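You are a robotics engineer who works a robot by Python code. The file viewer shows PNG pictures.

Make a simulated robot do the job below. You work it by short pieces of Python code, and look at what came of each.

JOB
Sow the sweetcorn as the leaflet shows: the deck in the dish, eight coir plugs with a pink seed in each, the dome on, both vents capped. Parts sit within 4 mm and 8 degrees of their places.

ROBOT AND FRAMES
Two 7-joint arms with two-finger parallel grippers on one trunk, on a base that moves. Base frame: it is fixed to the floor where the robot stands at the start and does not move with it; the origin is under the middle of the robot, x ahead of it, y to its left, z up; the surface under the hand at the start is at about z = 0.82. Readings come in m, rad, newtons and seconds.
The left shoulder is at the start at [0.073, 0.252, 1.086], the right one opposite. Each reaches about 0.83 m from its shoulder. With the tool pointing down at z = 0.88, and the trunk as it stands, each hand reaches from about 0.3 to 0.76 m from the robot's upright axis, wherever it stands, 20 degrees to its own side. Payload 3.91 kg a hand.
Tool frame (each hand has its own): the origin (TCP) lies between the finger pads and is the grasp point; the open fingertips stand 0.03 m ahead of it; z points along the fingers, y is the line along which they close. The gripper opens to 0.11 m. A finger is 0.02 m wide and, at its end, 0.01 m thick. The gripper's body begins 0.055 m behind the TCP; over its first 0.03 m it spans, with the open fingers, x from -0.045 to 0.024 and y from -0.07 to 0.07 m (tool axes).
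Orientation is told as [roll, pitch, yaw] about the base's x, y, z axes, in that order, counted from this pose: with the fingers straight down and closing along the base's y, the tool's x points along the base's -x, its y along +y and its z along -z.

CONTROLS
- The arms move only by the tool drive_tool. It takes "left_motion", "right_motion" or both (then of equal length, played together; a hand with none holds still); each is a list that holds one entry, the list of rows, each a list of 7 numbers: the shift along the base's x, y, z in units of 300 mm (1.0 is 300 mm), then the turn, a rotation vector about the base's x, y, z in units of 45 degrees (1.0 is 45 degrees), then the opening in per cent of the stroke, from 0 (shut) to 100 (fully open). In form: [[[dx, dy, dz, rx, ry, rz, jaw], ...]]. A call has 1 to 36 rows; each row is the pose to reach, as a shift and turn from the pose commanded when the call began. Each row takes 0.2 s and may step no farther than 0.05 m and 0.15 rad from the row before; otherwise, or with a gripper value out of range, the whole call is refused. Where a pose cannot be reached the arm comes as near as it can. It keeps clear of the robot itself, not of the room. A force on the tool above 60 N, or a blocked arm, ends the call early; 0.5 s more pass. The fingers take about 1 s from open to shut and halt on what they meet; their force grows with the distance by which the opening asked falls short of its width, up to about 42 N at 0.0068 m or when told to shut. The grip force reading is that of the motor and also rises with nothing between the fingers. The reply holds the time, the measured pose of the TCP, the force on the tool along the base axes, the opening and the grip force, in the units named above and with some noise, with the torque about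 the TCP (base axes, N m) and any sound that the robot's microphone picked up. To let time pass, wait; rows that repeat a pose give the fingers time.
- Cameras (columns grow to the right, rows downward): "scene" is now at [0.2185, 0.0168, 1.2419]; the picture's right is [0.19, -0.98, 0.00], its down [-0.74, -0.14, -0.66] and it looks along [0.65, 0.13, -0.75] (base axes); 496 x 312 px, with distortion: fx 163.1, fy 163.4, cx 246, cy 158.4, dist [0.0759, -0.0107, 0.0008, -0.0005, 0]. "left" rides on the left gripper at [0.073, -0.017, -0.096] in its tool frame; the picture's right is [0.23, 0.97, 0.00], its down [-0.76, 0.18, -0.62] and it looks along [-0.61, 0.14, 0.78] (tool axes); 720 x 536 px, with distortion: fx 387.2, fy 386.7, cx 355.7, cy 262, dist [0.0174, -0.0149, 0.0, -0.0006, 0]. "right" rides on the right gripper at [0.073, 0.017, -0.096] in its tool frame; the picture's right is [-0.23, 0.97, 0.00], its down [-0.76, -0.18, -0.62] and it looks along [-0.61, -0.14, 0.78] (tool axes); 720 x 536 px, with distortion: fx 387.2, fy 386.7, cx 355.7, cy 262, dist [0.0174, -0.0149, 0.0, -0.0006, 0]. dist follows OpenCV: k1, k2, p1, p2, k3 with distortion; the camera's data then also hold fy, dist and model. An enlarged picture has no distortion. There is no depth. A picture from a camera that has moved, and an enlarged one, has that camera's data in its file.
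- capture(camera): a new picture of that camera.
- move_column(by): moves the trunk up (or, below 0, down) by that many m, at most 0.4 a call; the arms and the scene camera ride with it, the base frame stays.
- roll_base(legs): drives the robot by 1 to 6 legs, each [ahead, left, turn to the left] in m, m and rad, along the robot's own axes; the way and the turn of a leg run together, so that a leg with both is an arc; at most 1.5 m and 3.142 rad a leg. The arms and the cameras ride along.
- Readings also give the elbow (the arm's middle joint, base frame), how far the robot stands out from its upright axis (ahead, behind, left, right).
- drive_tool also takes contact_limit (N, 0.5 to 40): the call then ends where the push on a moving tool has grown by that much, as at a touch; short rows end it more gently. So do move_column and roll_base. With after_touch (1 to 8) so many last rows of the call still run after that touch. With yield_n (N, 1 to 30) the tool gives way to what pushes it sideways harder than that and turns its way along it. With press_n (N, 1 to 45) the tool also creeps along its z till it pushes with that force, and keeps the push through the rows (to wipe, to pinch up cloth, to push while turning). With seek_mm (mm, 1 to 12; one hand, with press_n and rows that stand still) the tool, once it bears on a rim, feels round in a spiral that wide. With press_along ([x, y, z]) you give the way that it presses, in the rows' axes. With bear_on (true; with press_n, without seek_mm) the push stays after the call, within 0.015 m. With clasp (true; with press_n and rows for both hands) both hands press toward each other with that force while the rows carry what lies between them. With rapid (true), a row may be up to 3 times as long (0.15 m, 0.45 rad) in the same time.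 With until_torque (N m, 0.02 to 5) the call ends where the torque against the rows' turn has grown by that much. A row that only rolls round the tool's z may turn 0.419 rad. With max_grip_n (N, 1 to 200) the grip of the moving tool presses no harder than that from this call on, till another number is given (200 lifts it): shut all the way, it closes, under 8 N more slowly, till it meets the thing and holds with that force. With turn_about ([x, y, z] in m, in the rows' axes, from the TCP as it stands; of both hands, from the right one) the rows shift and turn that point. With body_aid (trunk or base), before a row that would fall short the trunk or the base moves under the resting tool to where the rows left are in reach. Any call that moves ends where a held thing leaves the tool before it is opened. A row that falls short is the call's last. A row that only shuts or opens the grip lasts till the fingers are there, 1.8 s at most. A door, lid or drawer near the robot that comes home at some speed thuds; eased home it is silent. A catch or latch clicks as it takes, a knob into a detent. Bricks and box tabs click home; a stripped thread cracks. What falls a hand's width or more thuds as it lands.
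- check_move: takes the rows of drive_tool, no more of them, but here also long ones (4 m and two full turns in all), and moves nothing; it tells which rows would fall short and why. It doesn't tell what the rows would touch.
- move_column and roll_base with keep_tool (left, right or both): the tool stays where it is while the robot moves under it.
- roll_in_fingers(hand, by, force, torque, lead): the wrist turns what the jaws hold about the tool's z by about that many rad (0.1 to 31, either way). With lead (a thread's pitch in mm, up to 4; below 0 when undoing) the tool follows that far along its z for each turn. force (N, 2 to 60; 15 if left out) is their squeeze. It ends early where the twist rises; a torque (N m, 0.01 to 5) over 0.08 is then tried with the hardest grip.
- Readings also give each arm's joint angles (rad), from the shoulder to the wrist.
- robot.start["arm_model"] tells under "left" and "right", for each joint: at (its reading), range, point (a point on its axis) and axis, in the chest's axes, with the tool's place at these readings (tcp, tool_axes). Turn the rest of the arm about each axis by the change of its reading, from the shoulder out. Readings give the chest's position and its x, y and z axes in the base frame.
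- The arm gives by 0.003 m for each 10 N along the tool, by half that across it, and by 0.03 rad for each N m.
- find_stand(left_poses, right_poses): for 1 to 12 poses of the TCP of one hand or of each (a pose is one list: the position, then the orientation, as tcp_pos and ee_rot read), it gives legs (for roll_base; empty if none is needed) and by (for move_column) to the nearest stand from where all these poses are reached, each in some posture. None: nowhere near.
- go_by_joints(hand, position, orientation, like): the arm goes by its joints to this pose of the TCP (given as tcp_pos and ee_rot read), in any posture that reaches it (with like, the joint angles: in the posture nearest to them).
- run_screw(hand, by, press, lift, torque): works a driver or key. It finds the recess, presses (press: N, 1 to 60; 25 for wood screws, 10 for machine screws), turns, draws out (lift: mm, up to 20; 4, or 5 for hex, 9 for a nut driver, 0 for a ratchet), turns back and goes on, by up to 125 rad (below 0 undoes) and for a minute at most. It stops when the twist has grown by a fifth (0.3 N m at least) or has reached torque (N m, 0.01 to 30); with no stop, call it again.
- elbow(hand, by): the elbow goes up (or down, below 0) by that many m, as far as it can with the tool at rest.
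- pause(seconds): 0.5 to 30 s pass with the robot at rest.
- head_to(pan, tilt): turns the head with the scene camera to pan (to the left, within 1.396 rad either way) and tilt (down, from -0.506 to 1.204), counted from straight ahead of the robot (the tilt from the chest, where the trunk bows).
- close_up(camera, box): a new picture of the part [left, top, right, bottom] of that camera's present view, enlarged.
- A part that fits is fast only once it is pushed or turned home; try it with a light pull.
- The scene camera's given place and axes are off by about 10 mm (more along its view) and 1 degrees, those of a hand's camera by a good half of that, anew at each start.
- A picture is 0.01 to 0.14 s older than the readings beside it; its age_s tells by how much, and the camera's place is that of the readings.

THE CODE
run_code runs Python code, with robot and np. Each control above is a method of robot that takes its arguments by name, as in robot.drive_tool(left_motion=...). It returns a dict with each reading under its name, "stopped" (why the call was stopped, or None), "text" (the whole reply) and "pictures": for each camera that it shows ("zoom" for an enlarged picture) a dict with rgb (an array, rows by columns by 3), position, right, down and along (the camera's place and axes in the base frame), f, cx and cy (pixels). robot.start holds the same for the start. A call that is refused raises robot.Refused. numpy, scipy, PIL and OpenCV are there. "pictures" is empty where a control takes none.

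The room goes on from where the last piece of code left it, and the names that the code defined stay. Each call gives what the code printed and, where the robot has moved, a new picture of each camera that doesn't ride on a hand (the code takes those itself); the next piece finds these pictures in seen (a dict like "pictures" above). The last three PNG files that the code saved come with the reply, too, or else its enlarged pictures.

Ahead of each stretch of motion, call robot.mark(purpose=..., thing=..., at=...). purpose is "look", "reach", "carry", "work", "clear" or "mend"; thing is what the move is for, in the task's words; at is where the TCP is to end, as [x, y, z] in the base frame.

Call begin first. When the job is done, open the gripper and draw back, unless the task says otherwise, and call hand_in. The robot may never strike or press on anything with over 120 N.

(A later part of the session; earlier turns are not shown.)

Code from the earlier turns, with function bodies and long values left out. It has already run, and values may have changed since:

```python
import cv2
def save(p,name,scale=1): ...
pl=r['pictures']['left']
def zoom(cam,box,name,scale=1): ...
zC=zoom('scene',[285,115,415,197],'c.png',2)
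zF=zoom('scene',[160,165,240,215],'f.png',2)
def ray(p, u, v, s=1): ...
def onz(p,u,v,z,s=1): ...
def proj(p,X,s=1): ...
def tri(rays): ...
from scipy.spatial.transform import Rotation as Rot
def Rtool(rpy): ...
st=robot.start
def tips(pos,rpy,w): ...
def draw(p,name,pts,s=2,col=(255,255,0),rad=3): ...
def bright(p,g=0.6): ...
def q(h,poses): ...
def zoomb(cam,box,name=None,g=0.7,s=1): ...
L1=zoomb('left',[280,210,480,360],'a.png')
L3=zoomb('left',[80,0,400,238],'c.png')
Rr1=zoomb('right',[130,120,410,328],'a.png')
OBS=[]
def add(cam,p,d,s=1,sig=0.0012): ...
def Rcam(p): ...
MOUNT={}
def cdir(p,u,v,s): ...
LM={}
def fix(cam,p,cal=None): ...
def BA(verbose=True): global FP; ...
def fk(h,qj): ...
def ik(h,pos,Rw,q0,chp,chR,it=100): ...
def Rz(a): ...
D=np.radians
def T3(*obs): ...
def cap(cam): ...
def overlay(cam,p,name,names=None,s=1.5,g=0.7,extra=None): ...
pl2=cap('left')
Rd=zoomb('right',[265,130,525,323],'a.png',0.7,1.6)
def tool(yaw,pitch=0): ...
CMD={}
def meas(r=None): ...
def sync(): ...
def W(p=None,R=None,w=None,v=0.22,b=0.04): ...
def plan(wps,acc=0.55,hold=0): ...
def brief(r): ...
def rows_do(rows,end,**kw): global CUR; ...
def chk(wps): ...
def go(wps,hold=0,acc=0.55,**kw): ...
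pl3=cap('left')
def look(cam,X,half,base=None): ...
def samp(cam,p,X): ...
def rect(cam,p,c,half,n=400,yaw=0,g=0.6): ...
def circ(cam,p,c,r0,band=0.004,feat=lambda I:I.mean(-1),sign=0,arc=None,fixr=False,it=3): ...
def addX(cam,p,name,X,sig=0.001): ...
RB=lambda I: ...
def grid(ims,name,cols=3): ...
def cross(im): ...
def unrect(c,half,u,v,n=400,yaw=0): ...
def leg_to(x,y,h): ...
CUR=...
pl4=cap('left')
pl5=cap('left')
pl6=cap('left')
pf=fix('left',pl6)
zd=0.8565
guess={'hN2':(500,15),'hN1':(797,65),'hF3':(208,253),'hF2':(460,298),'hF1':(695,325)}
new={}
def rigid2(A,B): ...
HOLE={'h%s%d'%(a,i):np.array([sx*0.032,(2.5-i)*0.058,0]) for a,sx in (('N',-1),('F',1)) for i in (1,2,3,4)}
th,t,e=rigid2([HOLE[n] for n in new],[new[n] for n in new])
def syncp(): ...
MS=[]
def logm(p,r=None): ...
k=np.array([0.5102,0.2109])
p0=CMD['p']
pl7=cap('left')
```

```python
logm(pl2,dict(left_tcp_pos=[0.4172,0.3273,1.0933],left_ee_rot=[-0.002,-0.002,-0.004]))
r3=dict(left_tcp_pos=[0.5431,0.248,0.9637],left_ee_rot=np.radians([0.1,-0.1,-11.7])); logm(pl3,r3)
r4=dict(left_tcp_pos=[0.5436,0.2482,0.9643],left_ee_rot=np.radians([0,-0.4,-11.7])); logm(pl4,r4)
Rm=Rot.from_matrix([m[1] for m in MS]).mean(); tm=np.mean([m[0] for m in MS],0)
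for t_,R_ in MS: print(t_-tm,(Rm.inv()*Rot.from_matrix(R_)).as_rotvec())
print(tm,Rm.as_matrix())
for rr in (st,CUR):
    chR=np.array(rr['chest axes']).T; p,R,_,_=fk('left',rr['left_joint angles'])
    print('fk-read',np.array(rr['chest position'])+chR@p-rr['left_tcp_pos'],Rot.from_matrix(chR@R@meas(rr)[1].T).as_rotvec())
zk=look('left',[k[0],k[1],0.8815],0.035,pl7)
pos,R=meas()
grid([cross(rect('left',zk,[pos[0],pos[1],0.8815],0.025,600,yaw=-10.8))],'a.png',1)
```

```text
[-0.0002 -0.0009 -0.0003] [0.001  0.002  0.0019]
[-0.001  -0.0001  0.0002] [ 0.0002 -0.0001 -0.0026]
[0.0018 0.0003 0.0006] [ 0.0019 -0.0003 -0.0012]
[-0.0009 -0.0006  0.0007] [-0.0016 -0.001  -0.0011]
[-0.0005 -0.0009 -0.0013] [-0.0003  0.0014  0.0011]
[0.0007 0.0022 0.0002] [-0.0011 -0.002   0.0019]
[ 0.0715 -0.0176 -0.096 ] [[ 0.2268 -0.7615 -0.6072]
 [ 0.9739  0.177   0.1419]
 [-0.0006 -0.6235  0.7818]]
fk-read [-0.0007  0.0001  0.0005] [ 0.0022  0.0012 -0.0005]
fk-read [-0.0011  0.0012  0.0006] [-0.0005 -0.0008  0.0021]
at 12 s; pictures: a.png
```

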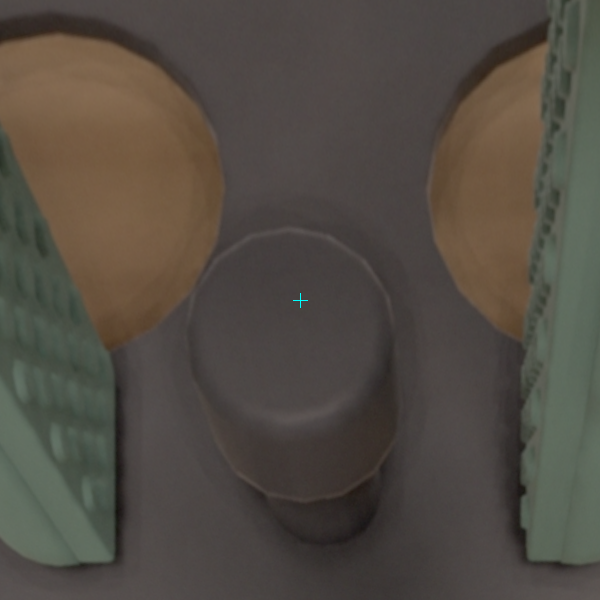

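```python
MOUNT['left']=(tm,Rm.as_matrix())
def setpose(p,r=None):
    pos,R=meas(r); t_,R_=MOUNT['left']; Rc=R@R_
    p['position']=pos+R@t_; p['right'],p['down'],p['along']=Rc[:,0],Rc[:,1],Rc[:,2]; p['tcp']=pos; p['Rt']=R; return p
for o in OBS:
    if o[0]=='left' and 'tcp' not in o[1]:
        setpose(o[1],st if abs(o[1]['position'][2]-1.189)<0.003 else r3)
setpose(pl7); setpose(zk)
_cap=cap
def cap(cam):
    p=robot.capture(camera=cam)['pictures'][cam]
    return setpose(p) if cam=='left' else p
def zoomc(cam,box):
    p=robot.close_up(camera=cam,box=[int(b) for b in box])['pictures']['zoom']
    return setpose(p) if cam=='left' else p
def look(cam,X,half,base=None):
    base=base or cap(cam); pf=fix(cam,base); u,v=proj(pf,X)[0]
    d=(np.array(X)-pf['position'])@pf['along']; H,Wd=base['rgb'].shape[:2]
    hh=max(half/d*base['f'],H/12+1); hh=min(hh,H/2-1); hw=hh*Wd/H
    u=np.clip(u,hw,Wd-hw); v=np.clip(v,hh,H-hh)
    return zoomc(cam,[u-hw,v-hh,u+hw,v+hh])
# fingers at 40 mm
zf=zoomc('left',[250,130,470,294]); save(bright(zf,0.6),'a.png',1.5)
SD=BA()
def deckfit(base,c,yaw,z,names,band=0.005,show=True):
    new={}
    for n in names:
        c0=np.array([c[0],c[1],z])+Rz(D(yaw))@HOLE[n]; zz=look('left',c0,0.028,base)
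        cc,rad,ql=circ('left',zz,c0,0.0178,band=band,feat=RB,sign=-1,it=4)
        if show: print(' ',n,cc,round(rad,4),round(ql,2))
        if ql>0.6: new[n]=cc
    th,t,e=rigid2([HOLE[n] for n in new],[new[n] for n in new]); return np.degrees(th),t,e
print(deckfit(pl7,k,-10.5,LM['hN1'][2],['hN1','hN2','hN3','hN4','hF1','hF4']),meas()[0],LM['hN1'])
```

```text
scene [ 0.0005  0.0113 -0.0048  0.0006 -0.0029 -0.0017] sd [0.0012 0.0015 0.0014 0.0025 0.0021 0.0013]
left [ 0.0019  0.0006  0.008  -0.0002  0.0031  0.0042] sd [0.0003 0.0007 0.0017 0.0015 0.0016 0.0016]
right [-0.008   0.0085  0.0042  0.0039  0.0019  0.0056] sd [0.0005 0.0007 0.0016 0.0021 0.0019 0.0017]
fp [-0.0005  0.0004 -0.    ] finger res [0.5518 0.1977 0.1468 0.646  0.5552 0.2644 0.3196 0.8133] rms mm 0.5521778854327896
worst [('scene', 'cFR', np.float64(2.0)), ('scene', 'cFR', np.float64(1.9)), ('scene', 'cFL', np.float64(1.6)), ('right', 'cNL', np.float64(1.5)), ('right', 'cFL', np.float64(1.3)), ('scene', 'cNL', np.float64(1.1))]
  hN1 [0.4976 0.2992 0.8553] 0.0173 0.82
  hN2 [0.4867 0.2427 0.8553] 0.0177 1.0
  hN3 [0.4758 0.1864 0.8553] 0.0178 1.0
  hN4 [0.4652 0.1298 0.8553] 0.0174 0.64
  hF1 [0.5596 0.2878 0.8553] 0.0168 0.72
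  hF4 [0.5273 0.1177 0.8553] 0.0173 0.77
(np.float64(-10.794275916283693), array([0.5125, 0.2086]), array([0.0009, 0.0004, 0.0003, 0.0008, 0.0007, 0.0006])) [0.5126 0.2084 0.8917] [0.5306 0.3391 0.8553]
at 12 s; pictures: a.png
```

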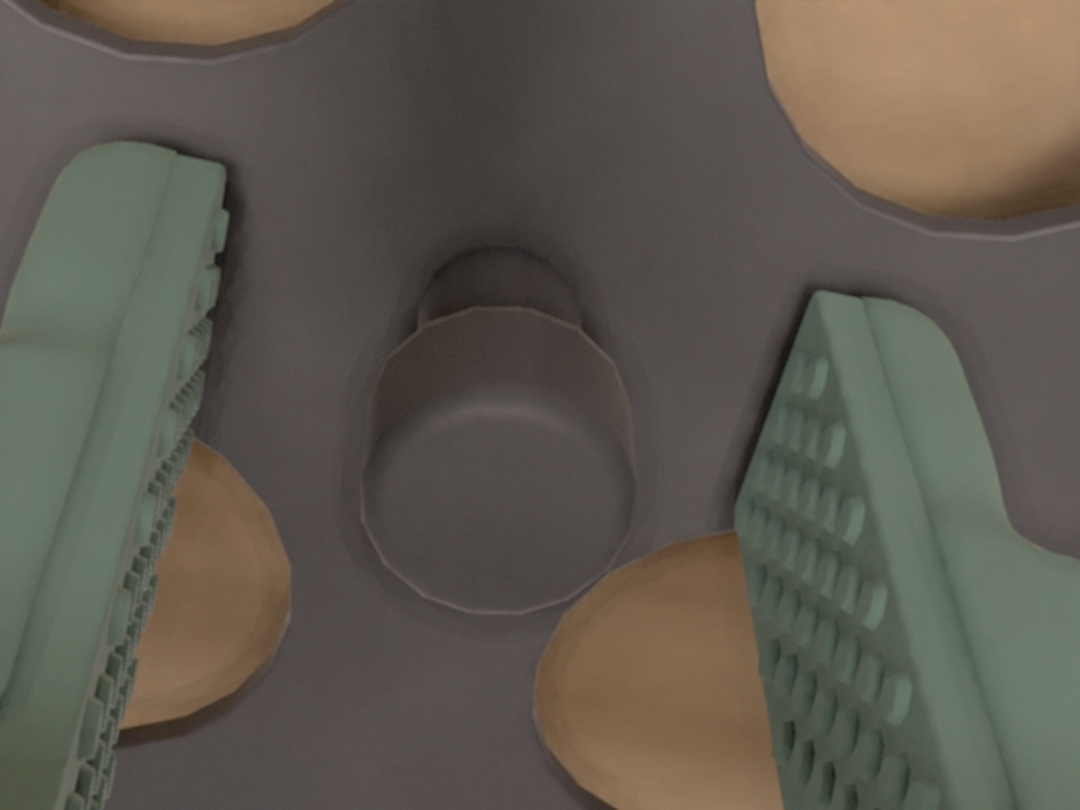

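```python
syncp()
def jaw(w,n=1,**kw):
    rows=[[0,0,0,0,0,0,float(w/0.11*100)]]*n
    return rows_do(rows,(CMD['p'],CMD['R'],w),**kw)
robot.mark(purpose='reach',thing='deck',at=list(CMD['p']))
r=jaw(0.0,max_grip_n=35)
print(r['left_width'])
assert 0.012<r['left_width']<0.022
robot.mark(purpose='carry',thing='deck',at=[0.623,-0.228,0.888])
p0=CMD['p']
r=go([W([p0[0],p0[1],0.99],v=0.16),W([0.572,0.266,1.03],tool(23.8),v=0.18)],acc=0.4)
pd1=cap('left'); save(bright(pd1),'a.png',1.5)
```

```text
t 12.9 tcp [0.5127, 0.2085, 0.8918] rpy [  0.   -0.1 -10.8] F [0.1, -0.2, -0.5] M [0.0, 0.0, -0.02] w 0.0168 g 30.5 
  q [0.187, 1.62, 0.304, 2.22, 1.581, -1.506, 0.922] elbow [0.3466, 0.4698, 1.0992] chest [0.0496, -0.0342, 1.0975] stopped None
  ! left joints allow a turn about the tool's z of: [3.84, -2.094]
0.0168
t 15.4 tcp [0.5711, 0.2659, 1.0301] rpy [-0.1  0.1 23.4] F [1.2, -0.2, -0.3] M [-0.01, 0.01, 0.0] w 0.0168 g 30.7 
  q [0.36, 1.721, 0.471, 1.876, 1.806, -1.799, 1.236] elbow [0.3481, 0.4638, 1.1426] chest [0.0502, -0.0364, 1.0958] stopped None
  ! left joints allow a turn about the tool's z of: [4.189, -1.745]
at 15 s; pictures: scene, a.png
```

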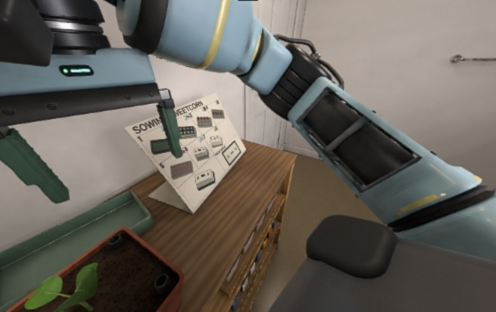

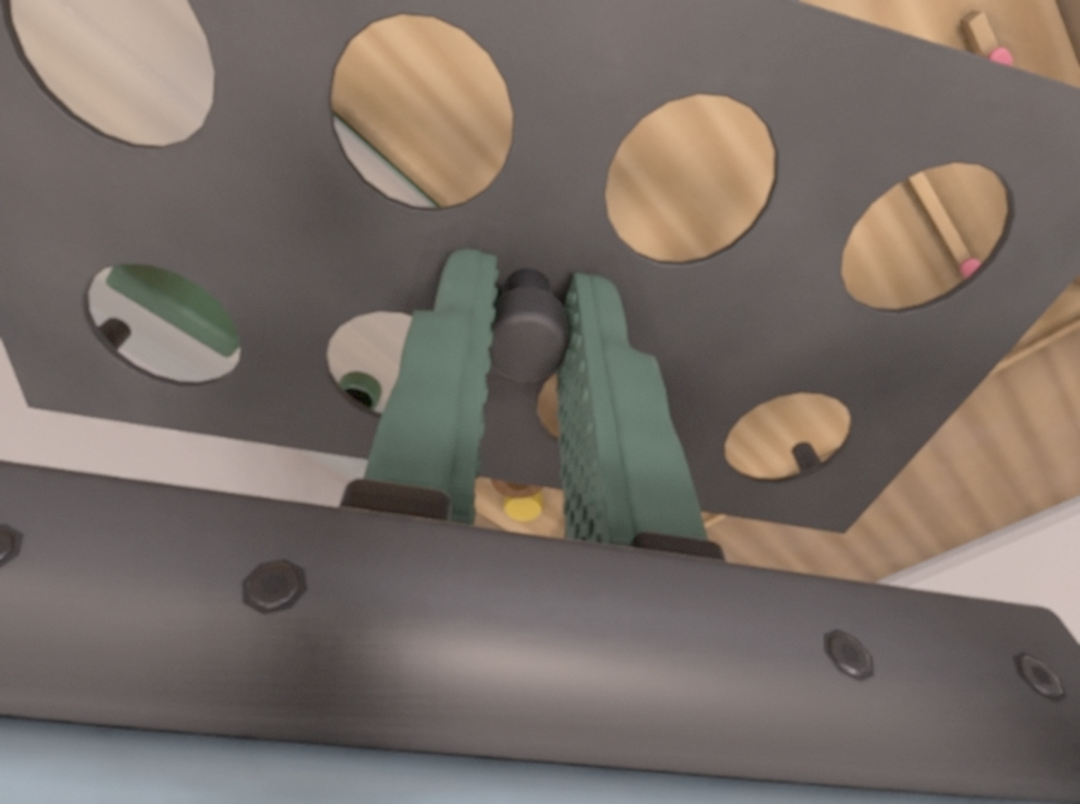

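```python
lg=leg_to(-0.008,-0.025,-1.2); print(lg)
robot.mark(purpose='carry',thing='deck',at=[0.623,-0.228,0.888])
r=robot.roll_base(legs=[lg]); CUR=r; brief(r); print(r['robot x, y, heading'],r['stands out'])
robot.mark(purpose='look',thing='deck and dish',at=r['left_tcp_pos'])
CUR=robot.head_to(pan=1.3,tilt=0.6); brief(CUR)
sync()
pd2=cap('left'); overlay('left',pd2,'a.png',['cFL','cFR','cNL','cNR','sk1','sk2'])
S3=cap('scene'); overlay('scene',S3,'b.png',s=2.5)
```

```text
[0.00888152104433061, -0.013309576261371917, -0.758]
t 17.9 tcp [0.6038, -0.2117, 1.0288] rpy [ -0.1   0.  -19.5] F [-0.3, -0.5, -0.9] M [-0.04, 0.02, 0.0] w 0.0168 g 30.0 
  q [0.361, 1.719, 0.471, 1.876, 1.805, -1.799, 1.234] elbow [0.5738, 0.0895, 1.1435] chest [0.0181, -0.0778, 1.0969] stopped None
[-0.0028, -0.0255, -1.193] [0.477, 0.306, 0.647, 0.408]
t 20.3 tcp [0.603, -0.2129, 1.0296] rpy [ -0.1   0.  -19.5] F [-0.8, 0.4, -0.1] M [-0.04, 0.02, 0.0] w 0.0168 g 31.0 
  q [0.361, 1.719, 0.471, 1.876, 1.805, -1.799, 1.234] elbow [0.5738, 0.0895, 1.1435] chest [0.0161, -0.0779, 1.0971] stopped None
at 20 s; pictures: scene, a.png, b.png
```

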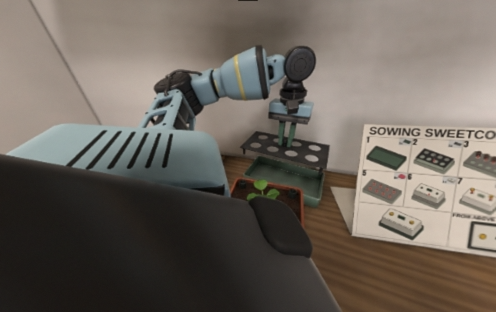

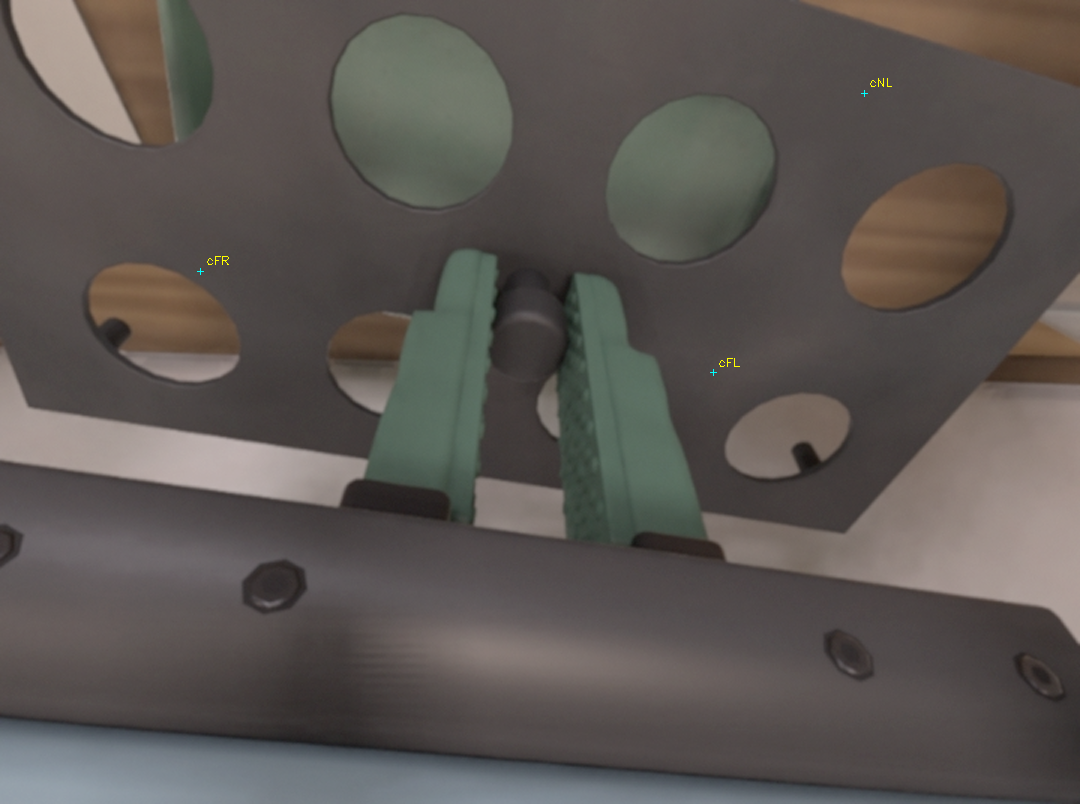

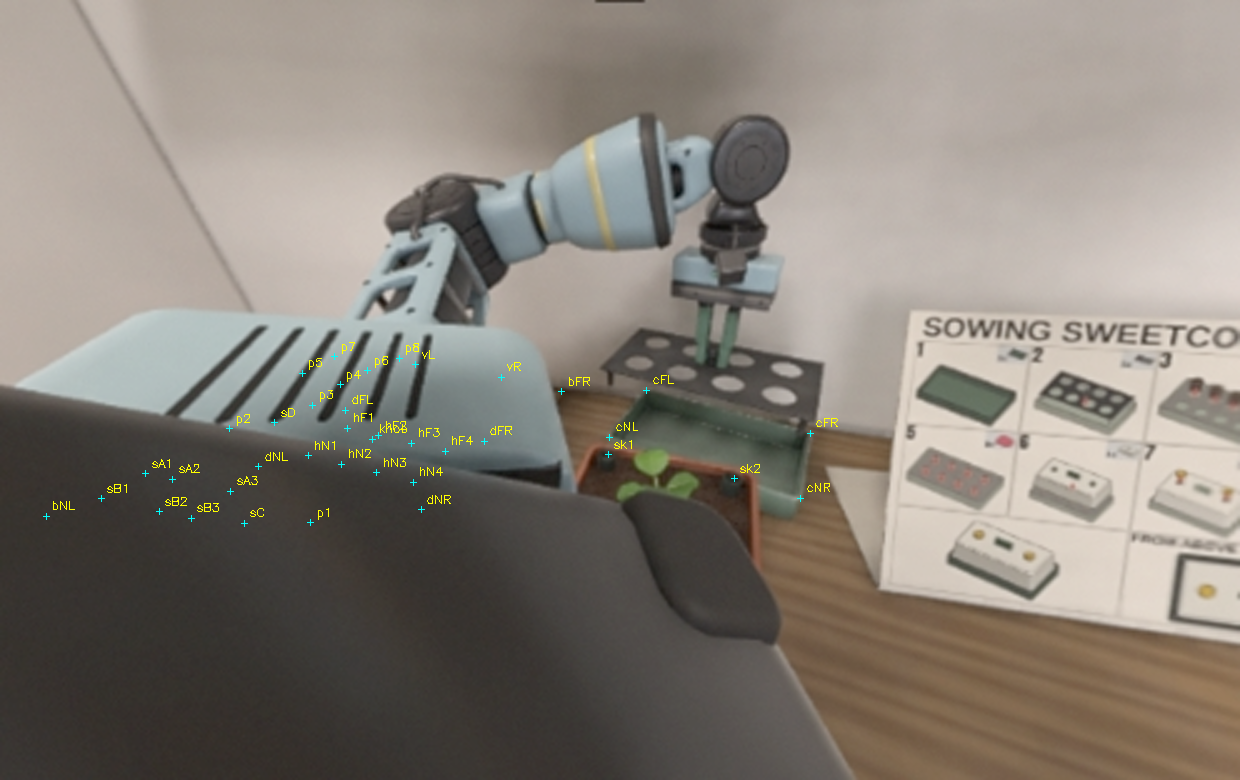

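```python
zJ=zoomc('scene',[232,128,342,215]); save(bright(zJ),'a.png',2.5)
print(zJ['rgb'].shape)
C4=np.array([LM[n] for n in ('cFL','cNL','cNR','cFR')]); dc=C4.mean(0); 
v=(C4[0]+C4[1]-C4[2]-C4[3])/2; dyaw=np.degrees(np.arctan2(-v[0],v[1])); print(dc,dyaw,np.linalg.norm(v),np.linalg.norm((C4[0]+C4[3]-C4[1]-C4[2])/2))
def rect2(cam,p,c,hx,hy,res=0.0004,yaw=0,g=0.6):
    a=np.arange(hx,-hx-1e-9,-res); b=np.arange(hy,-hy-1e-9,-res); A,B=np.meshgrid(a,b,indexing='ij')
    X=np.array(c)+np.stack([A,B,0*A],-1)@Rz(D(yaw)).T
    return (255*(np.nan_to_num(samp(cam,p,X))/255)**g).astype('uint8')
def boxon(im,hx,hy,res=0.0004,col=(0,255,255)):
    im=np.ascontiguousarray(im); cy,cx=(im.shape[0]-1)/2,(im.shape[1]-1)/2
    for sx in(-1,1):
        for t in np.arange(-1,1,0.1):
            cv2.line(im,(int(round(cx+t*hy/res)),int(round(cy+sx*hx/res))),(int(round(cx+(t+0.03)*hy/res)),int(round(cy+sx*hx/res))),col,1)
            cv2.line(im,(int(round(cx+sx*hy/res)),int(round(cy+t*hx/res))),(int(round(cx+sx*hy/res)),int(round(cy+(t+0.03)*hx/res))),col,1)
    return im
grid([boxon(rect2(c_,p_,dc,0.09,0.15,yaw=dyaw),0.0675,0.129) for c_,p_ in [('right',Rd),('right',Rr1),('scene',zC),('scene',zJ)]],'b.png',2)
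```

```text
(312, 496, 3)
[ 0.623  -0.2276  0.8647] -19.67836088166735 0.2644563199263638 0.1413839036178882
at 20 s; pictures: a.png, b.png
```

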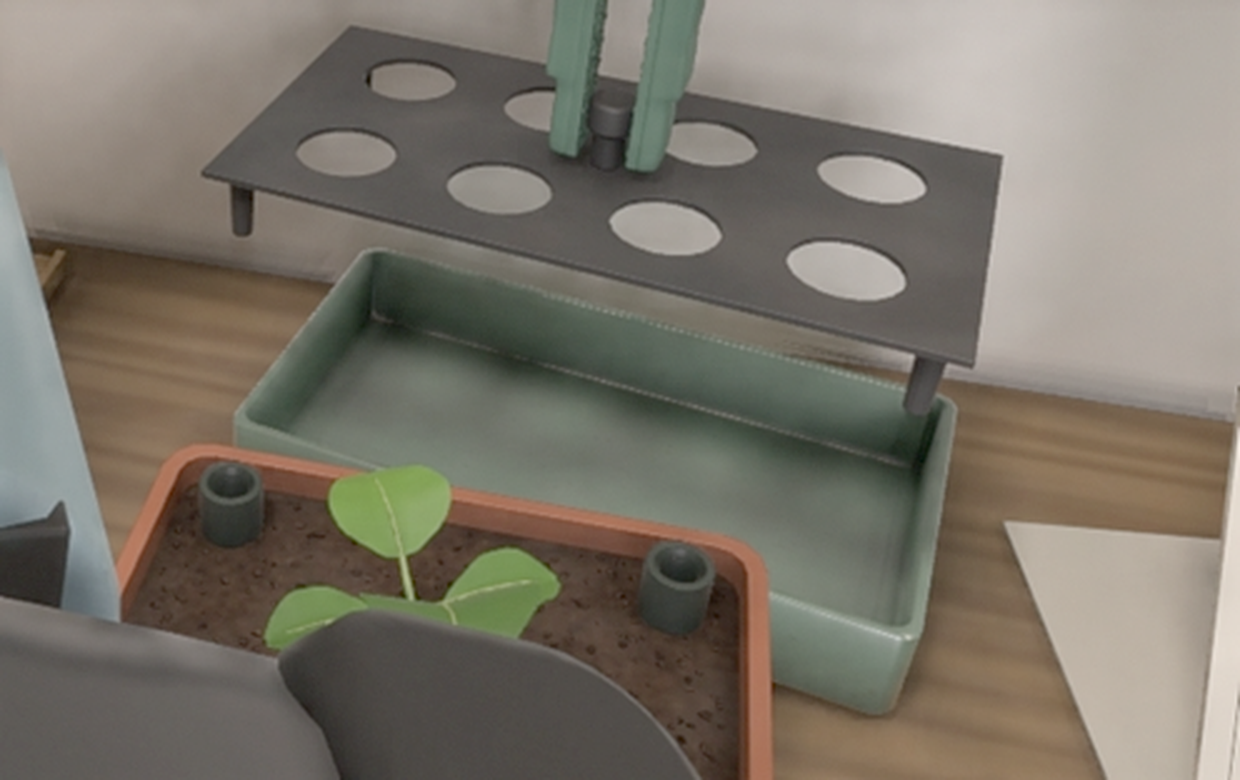

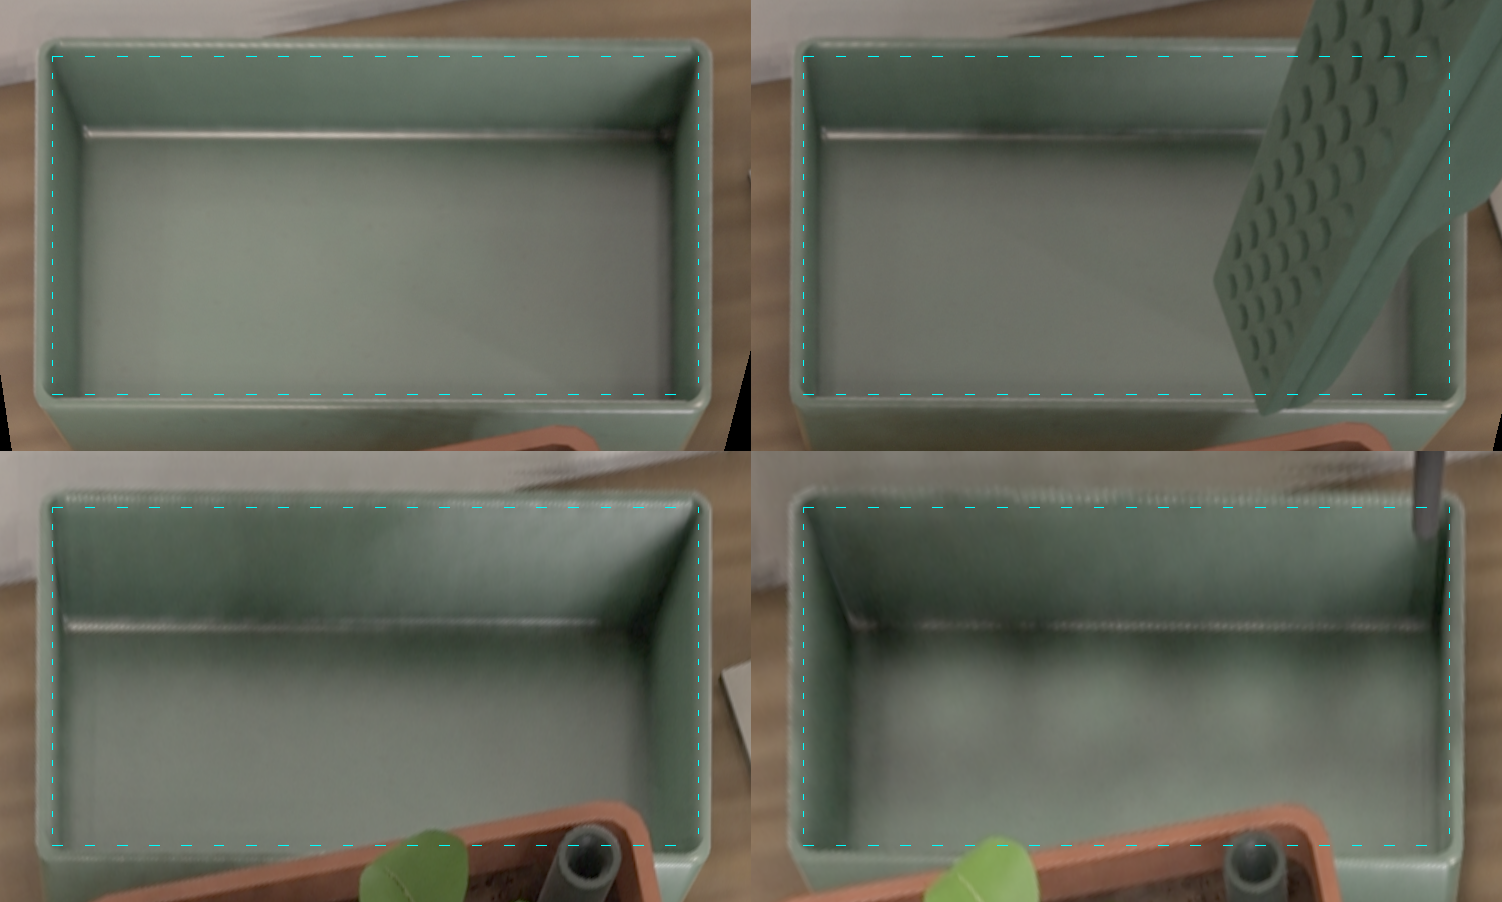

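```python
DC=dc+Rz(D(dyaw))@np.array([0.001,0.0004,0]); print(DC)
CMD['p']=np.array([0.6034,-0.2123,1.0292])
robot.mark(purpose='carry',thing='deck',at=[DC[0],DC[1],0.888])
r=go([W([DC[0],DC[1],0.975],tool(dyaw),v=0.15),W([DC[0],DC[1],0.912],v=0.07)],acc=0.35)
pd3=cap('left'); save(bright(pd3),'a.png',1.5)
zK=zoomc('scene',[240,140,340,208]); save(bright(zK),'b.png',2.5)
```

```text
[ 0.624  -0.2276  0.8647]
t 21.9 tcp [0.6223, -0.2284, 0.9128] rpy [ -0.1   0.  -19.5] F [-0.1, -0.1, -0.2] M [0.01, 0.02, 0.0] w 0.0168 g 29.9 
  q [0.141, 1.707, 0.344, 1.859, 1.677, -1.482, 1.187] elbow [0.5807, 0.0729, 1.1283] chest [0.0162, -0.078, 1.0971] stopped None
  ! left joints allow a turn about the tool's z of: [4.189, -1.745]
at 22 s; pictures: scene, a.png, b.png
```

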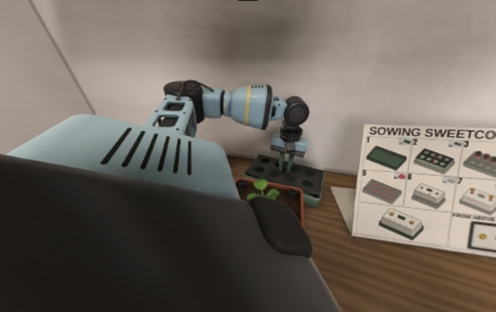

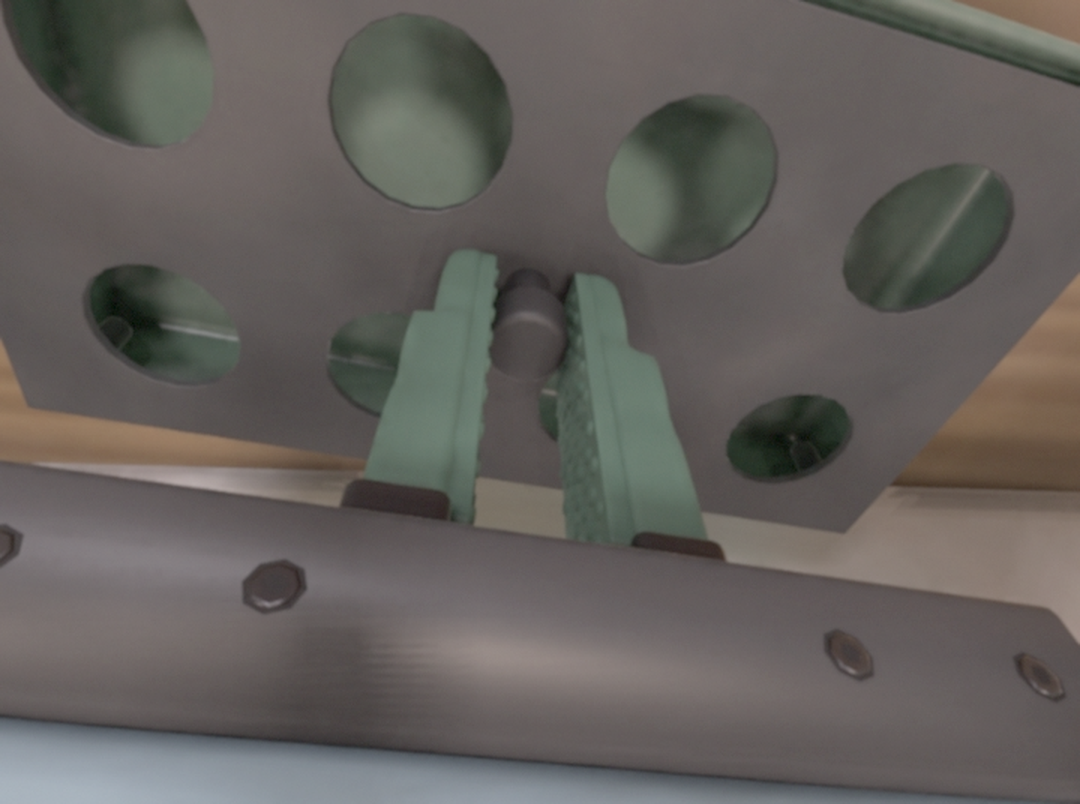

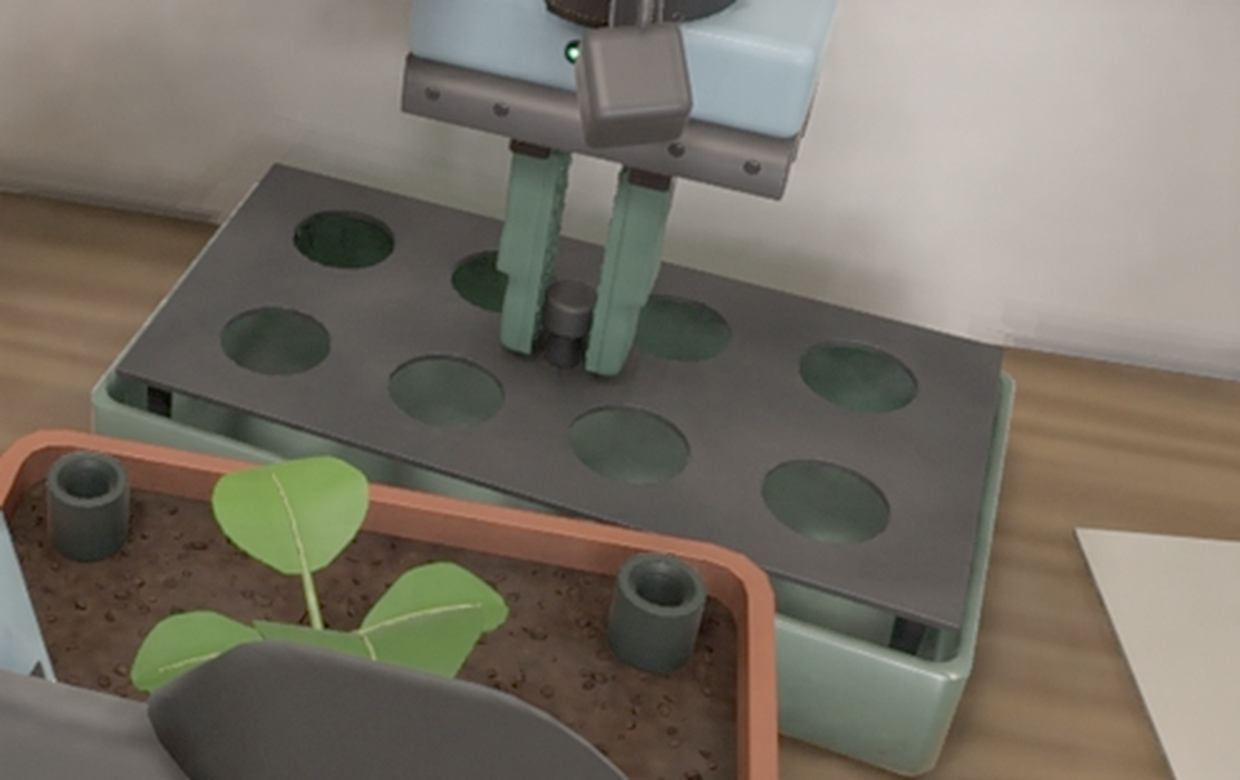

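```python
zdeck=meas()[0][2]-0.0365
def inD(X): return (Rz(-D(dyaw))@(np.array(X)-DC))[:2]*1000
zKf=fix('scene',zK)
for n,uv in dict(NL=(117,371),FL=(275,163),FR=(1001,346),NR=(960,626)).items(): print(n,inD(onz(zKf,*uv,zdeck,2.5)))
print('tcp',inD(meas()[0]))
zN=zoomc('left',[520,0,720,149])
grid([boxon(rect2('scene',zK,DC,0.09,0.15,yaw=dyaw),0.070,0.1315),boxon(rect2('left',pd3,DC,0.09,0.15,yaw=dyaw),0.070,0.1315),
      boxon(rect2('scene',zK,[DC[0],DC[1],zdeck],0.09,0.15,yaw=dyaw),0.070,0.1315),boxon(rect2('left',pd3,[DC[0],DC[1],zdeck],0.09,0.15,yaw=dyaw),0.070,0.1315)],'b.png',2)
```

```text
NL [-69.5374 125.3291]
FL [ 66.3659 126.0968]
FR [  67.7935 -128.1892]
NR [ -67.5608 -129.3353]
tcp [-1.369  -1.3673]
at 22 s; pictures: b.png
```

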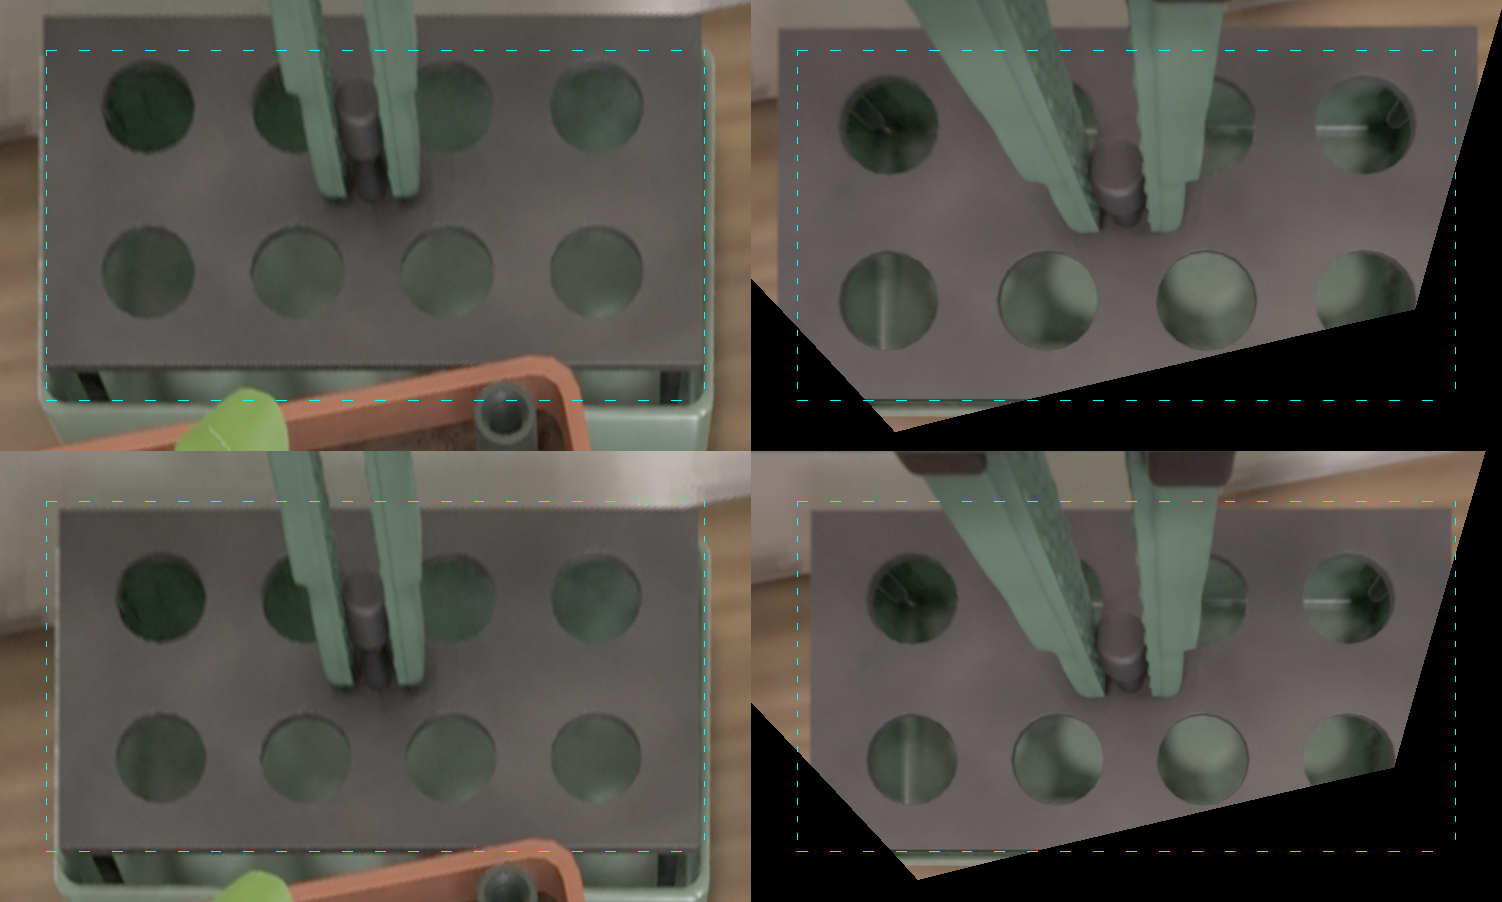

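```python
p0=CMD['p']+Rz(D(dyaw))@np.array([0.0003,0.0011,0])
r=go([W([p0[0],p0[1],0.906],v=0.03,b=0.002),W([p0[0],p0[1],0.884],v=0.02)],contact_limit=5)
pd4=cap('left'); save(bright(pd4),'a.png',1.5)
zK=zoomc('scene',[240,140,340,208]); save(bright(zK),'b.png',2.5)
```

```text
(resync; off [-0.0004 -0.0006  0.0078] )
t 23.9 tcp [0.6243, -0.2272, 0.8918] rpy [ -0.1   0.  -19.5] F [0.5, 0.4, 1.1] M [0.0, -0.06, -0.03] w 0.0168 g 30.4 
  q [0.105, 1.703, 0.321, 1.859, 1.656, -1.426, 1.183] elbow [0.5807, 0.0727, 1.1229] chest [0.016, -0.0779, 1.0971] stopped stopped in row 7 (left hand): the force on the tool changed by as much as was asked; the commanded pose now lies on the row's line, as far along as the tool got
  ! left joints allow a turn about the tool's z of: [4.189, -2.443]
  ! stopped in row 7 (left hand): the force on the tool changed by as much as was asked; the commanded pose now lies on the row's line, as far along as the tool got
at 24 s; pictures: scene, a.png, b.png
```

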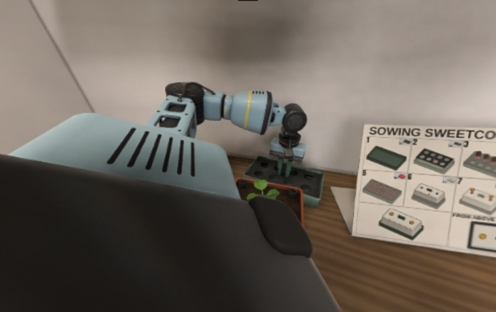

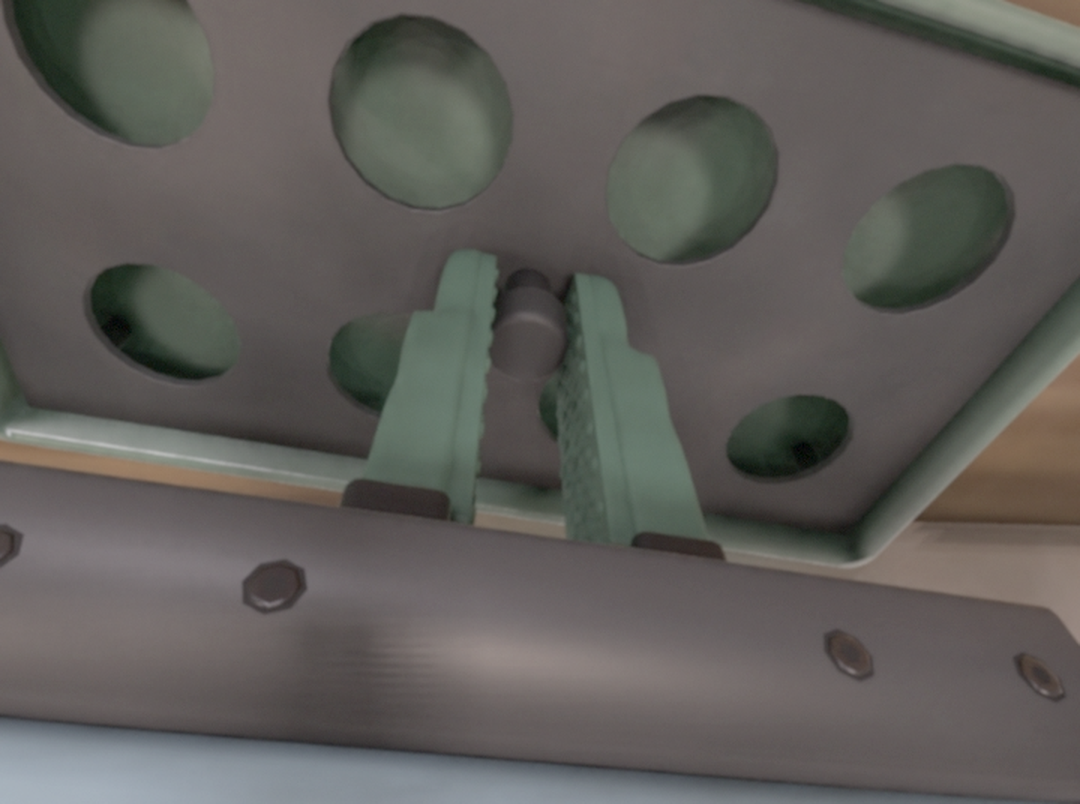

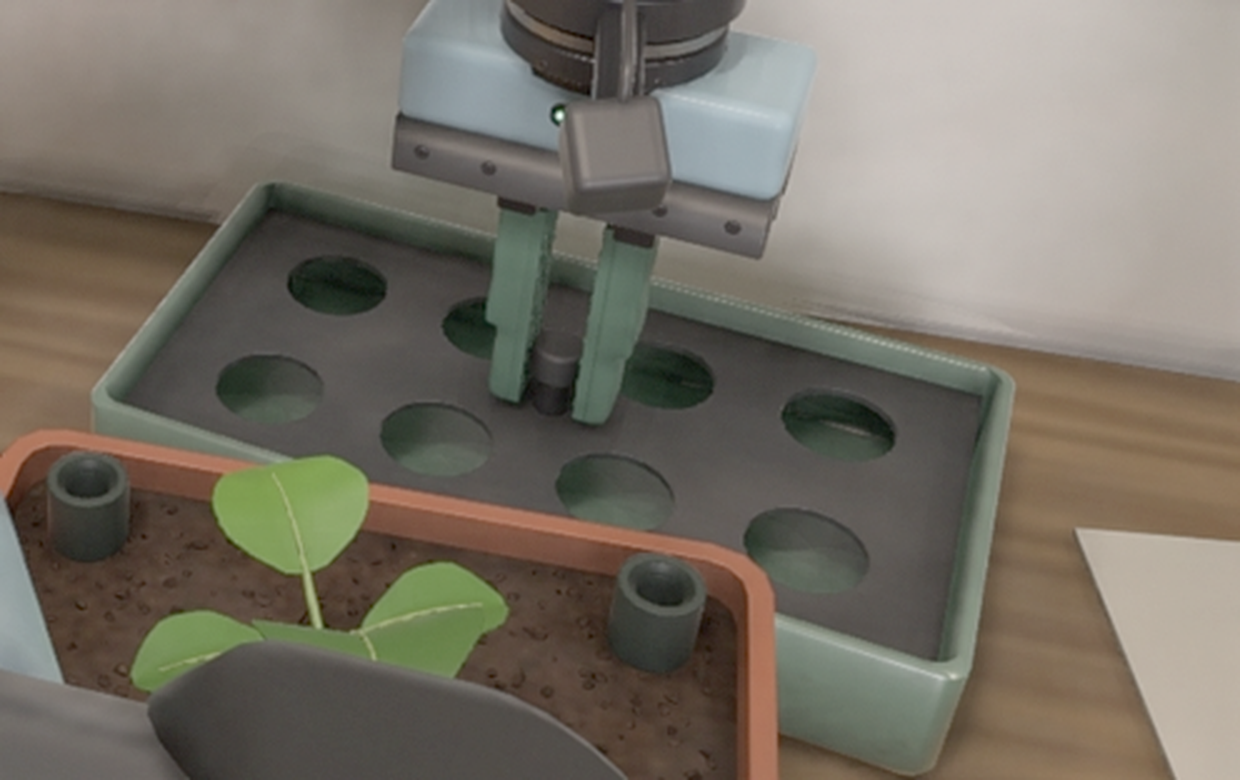

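```python
grid([boxon(rect2('left',pd4,DC,0.085,0.145,0.00025,yaw=dyaw),0.070,0.1315,0.00025)],'a.png',1)
print(deckfit(pd4,meas()[0],-19.5,0.8553,['hN1','hN2','hN3','hN4','hF1','hF4'],show=False) if False else '')
print(LM['p1'],LM['p2'])
ims=[cross(rect('left',L3,LM['p1'],0.03,500)),cross(rect('left',L1,LM['p2'],0.03,500)),cross(rect('left',L1,LM['p2']-[0,0,0.044],0.03,500)),cross(rect('scene',zF,LM['p1'],0.03,500)),cross(rect('scene',zF,LM['p1']-[0,0,0.044],0.03,500))]
grid(ims,'b.png',3)
```

```text
[0.4132 0.2389 0.8699] [0.5601 0.4699 0.8699]
at 24 s; pictures: a.png, b.png
```

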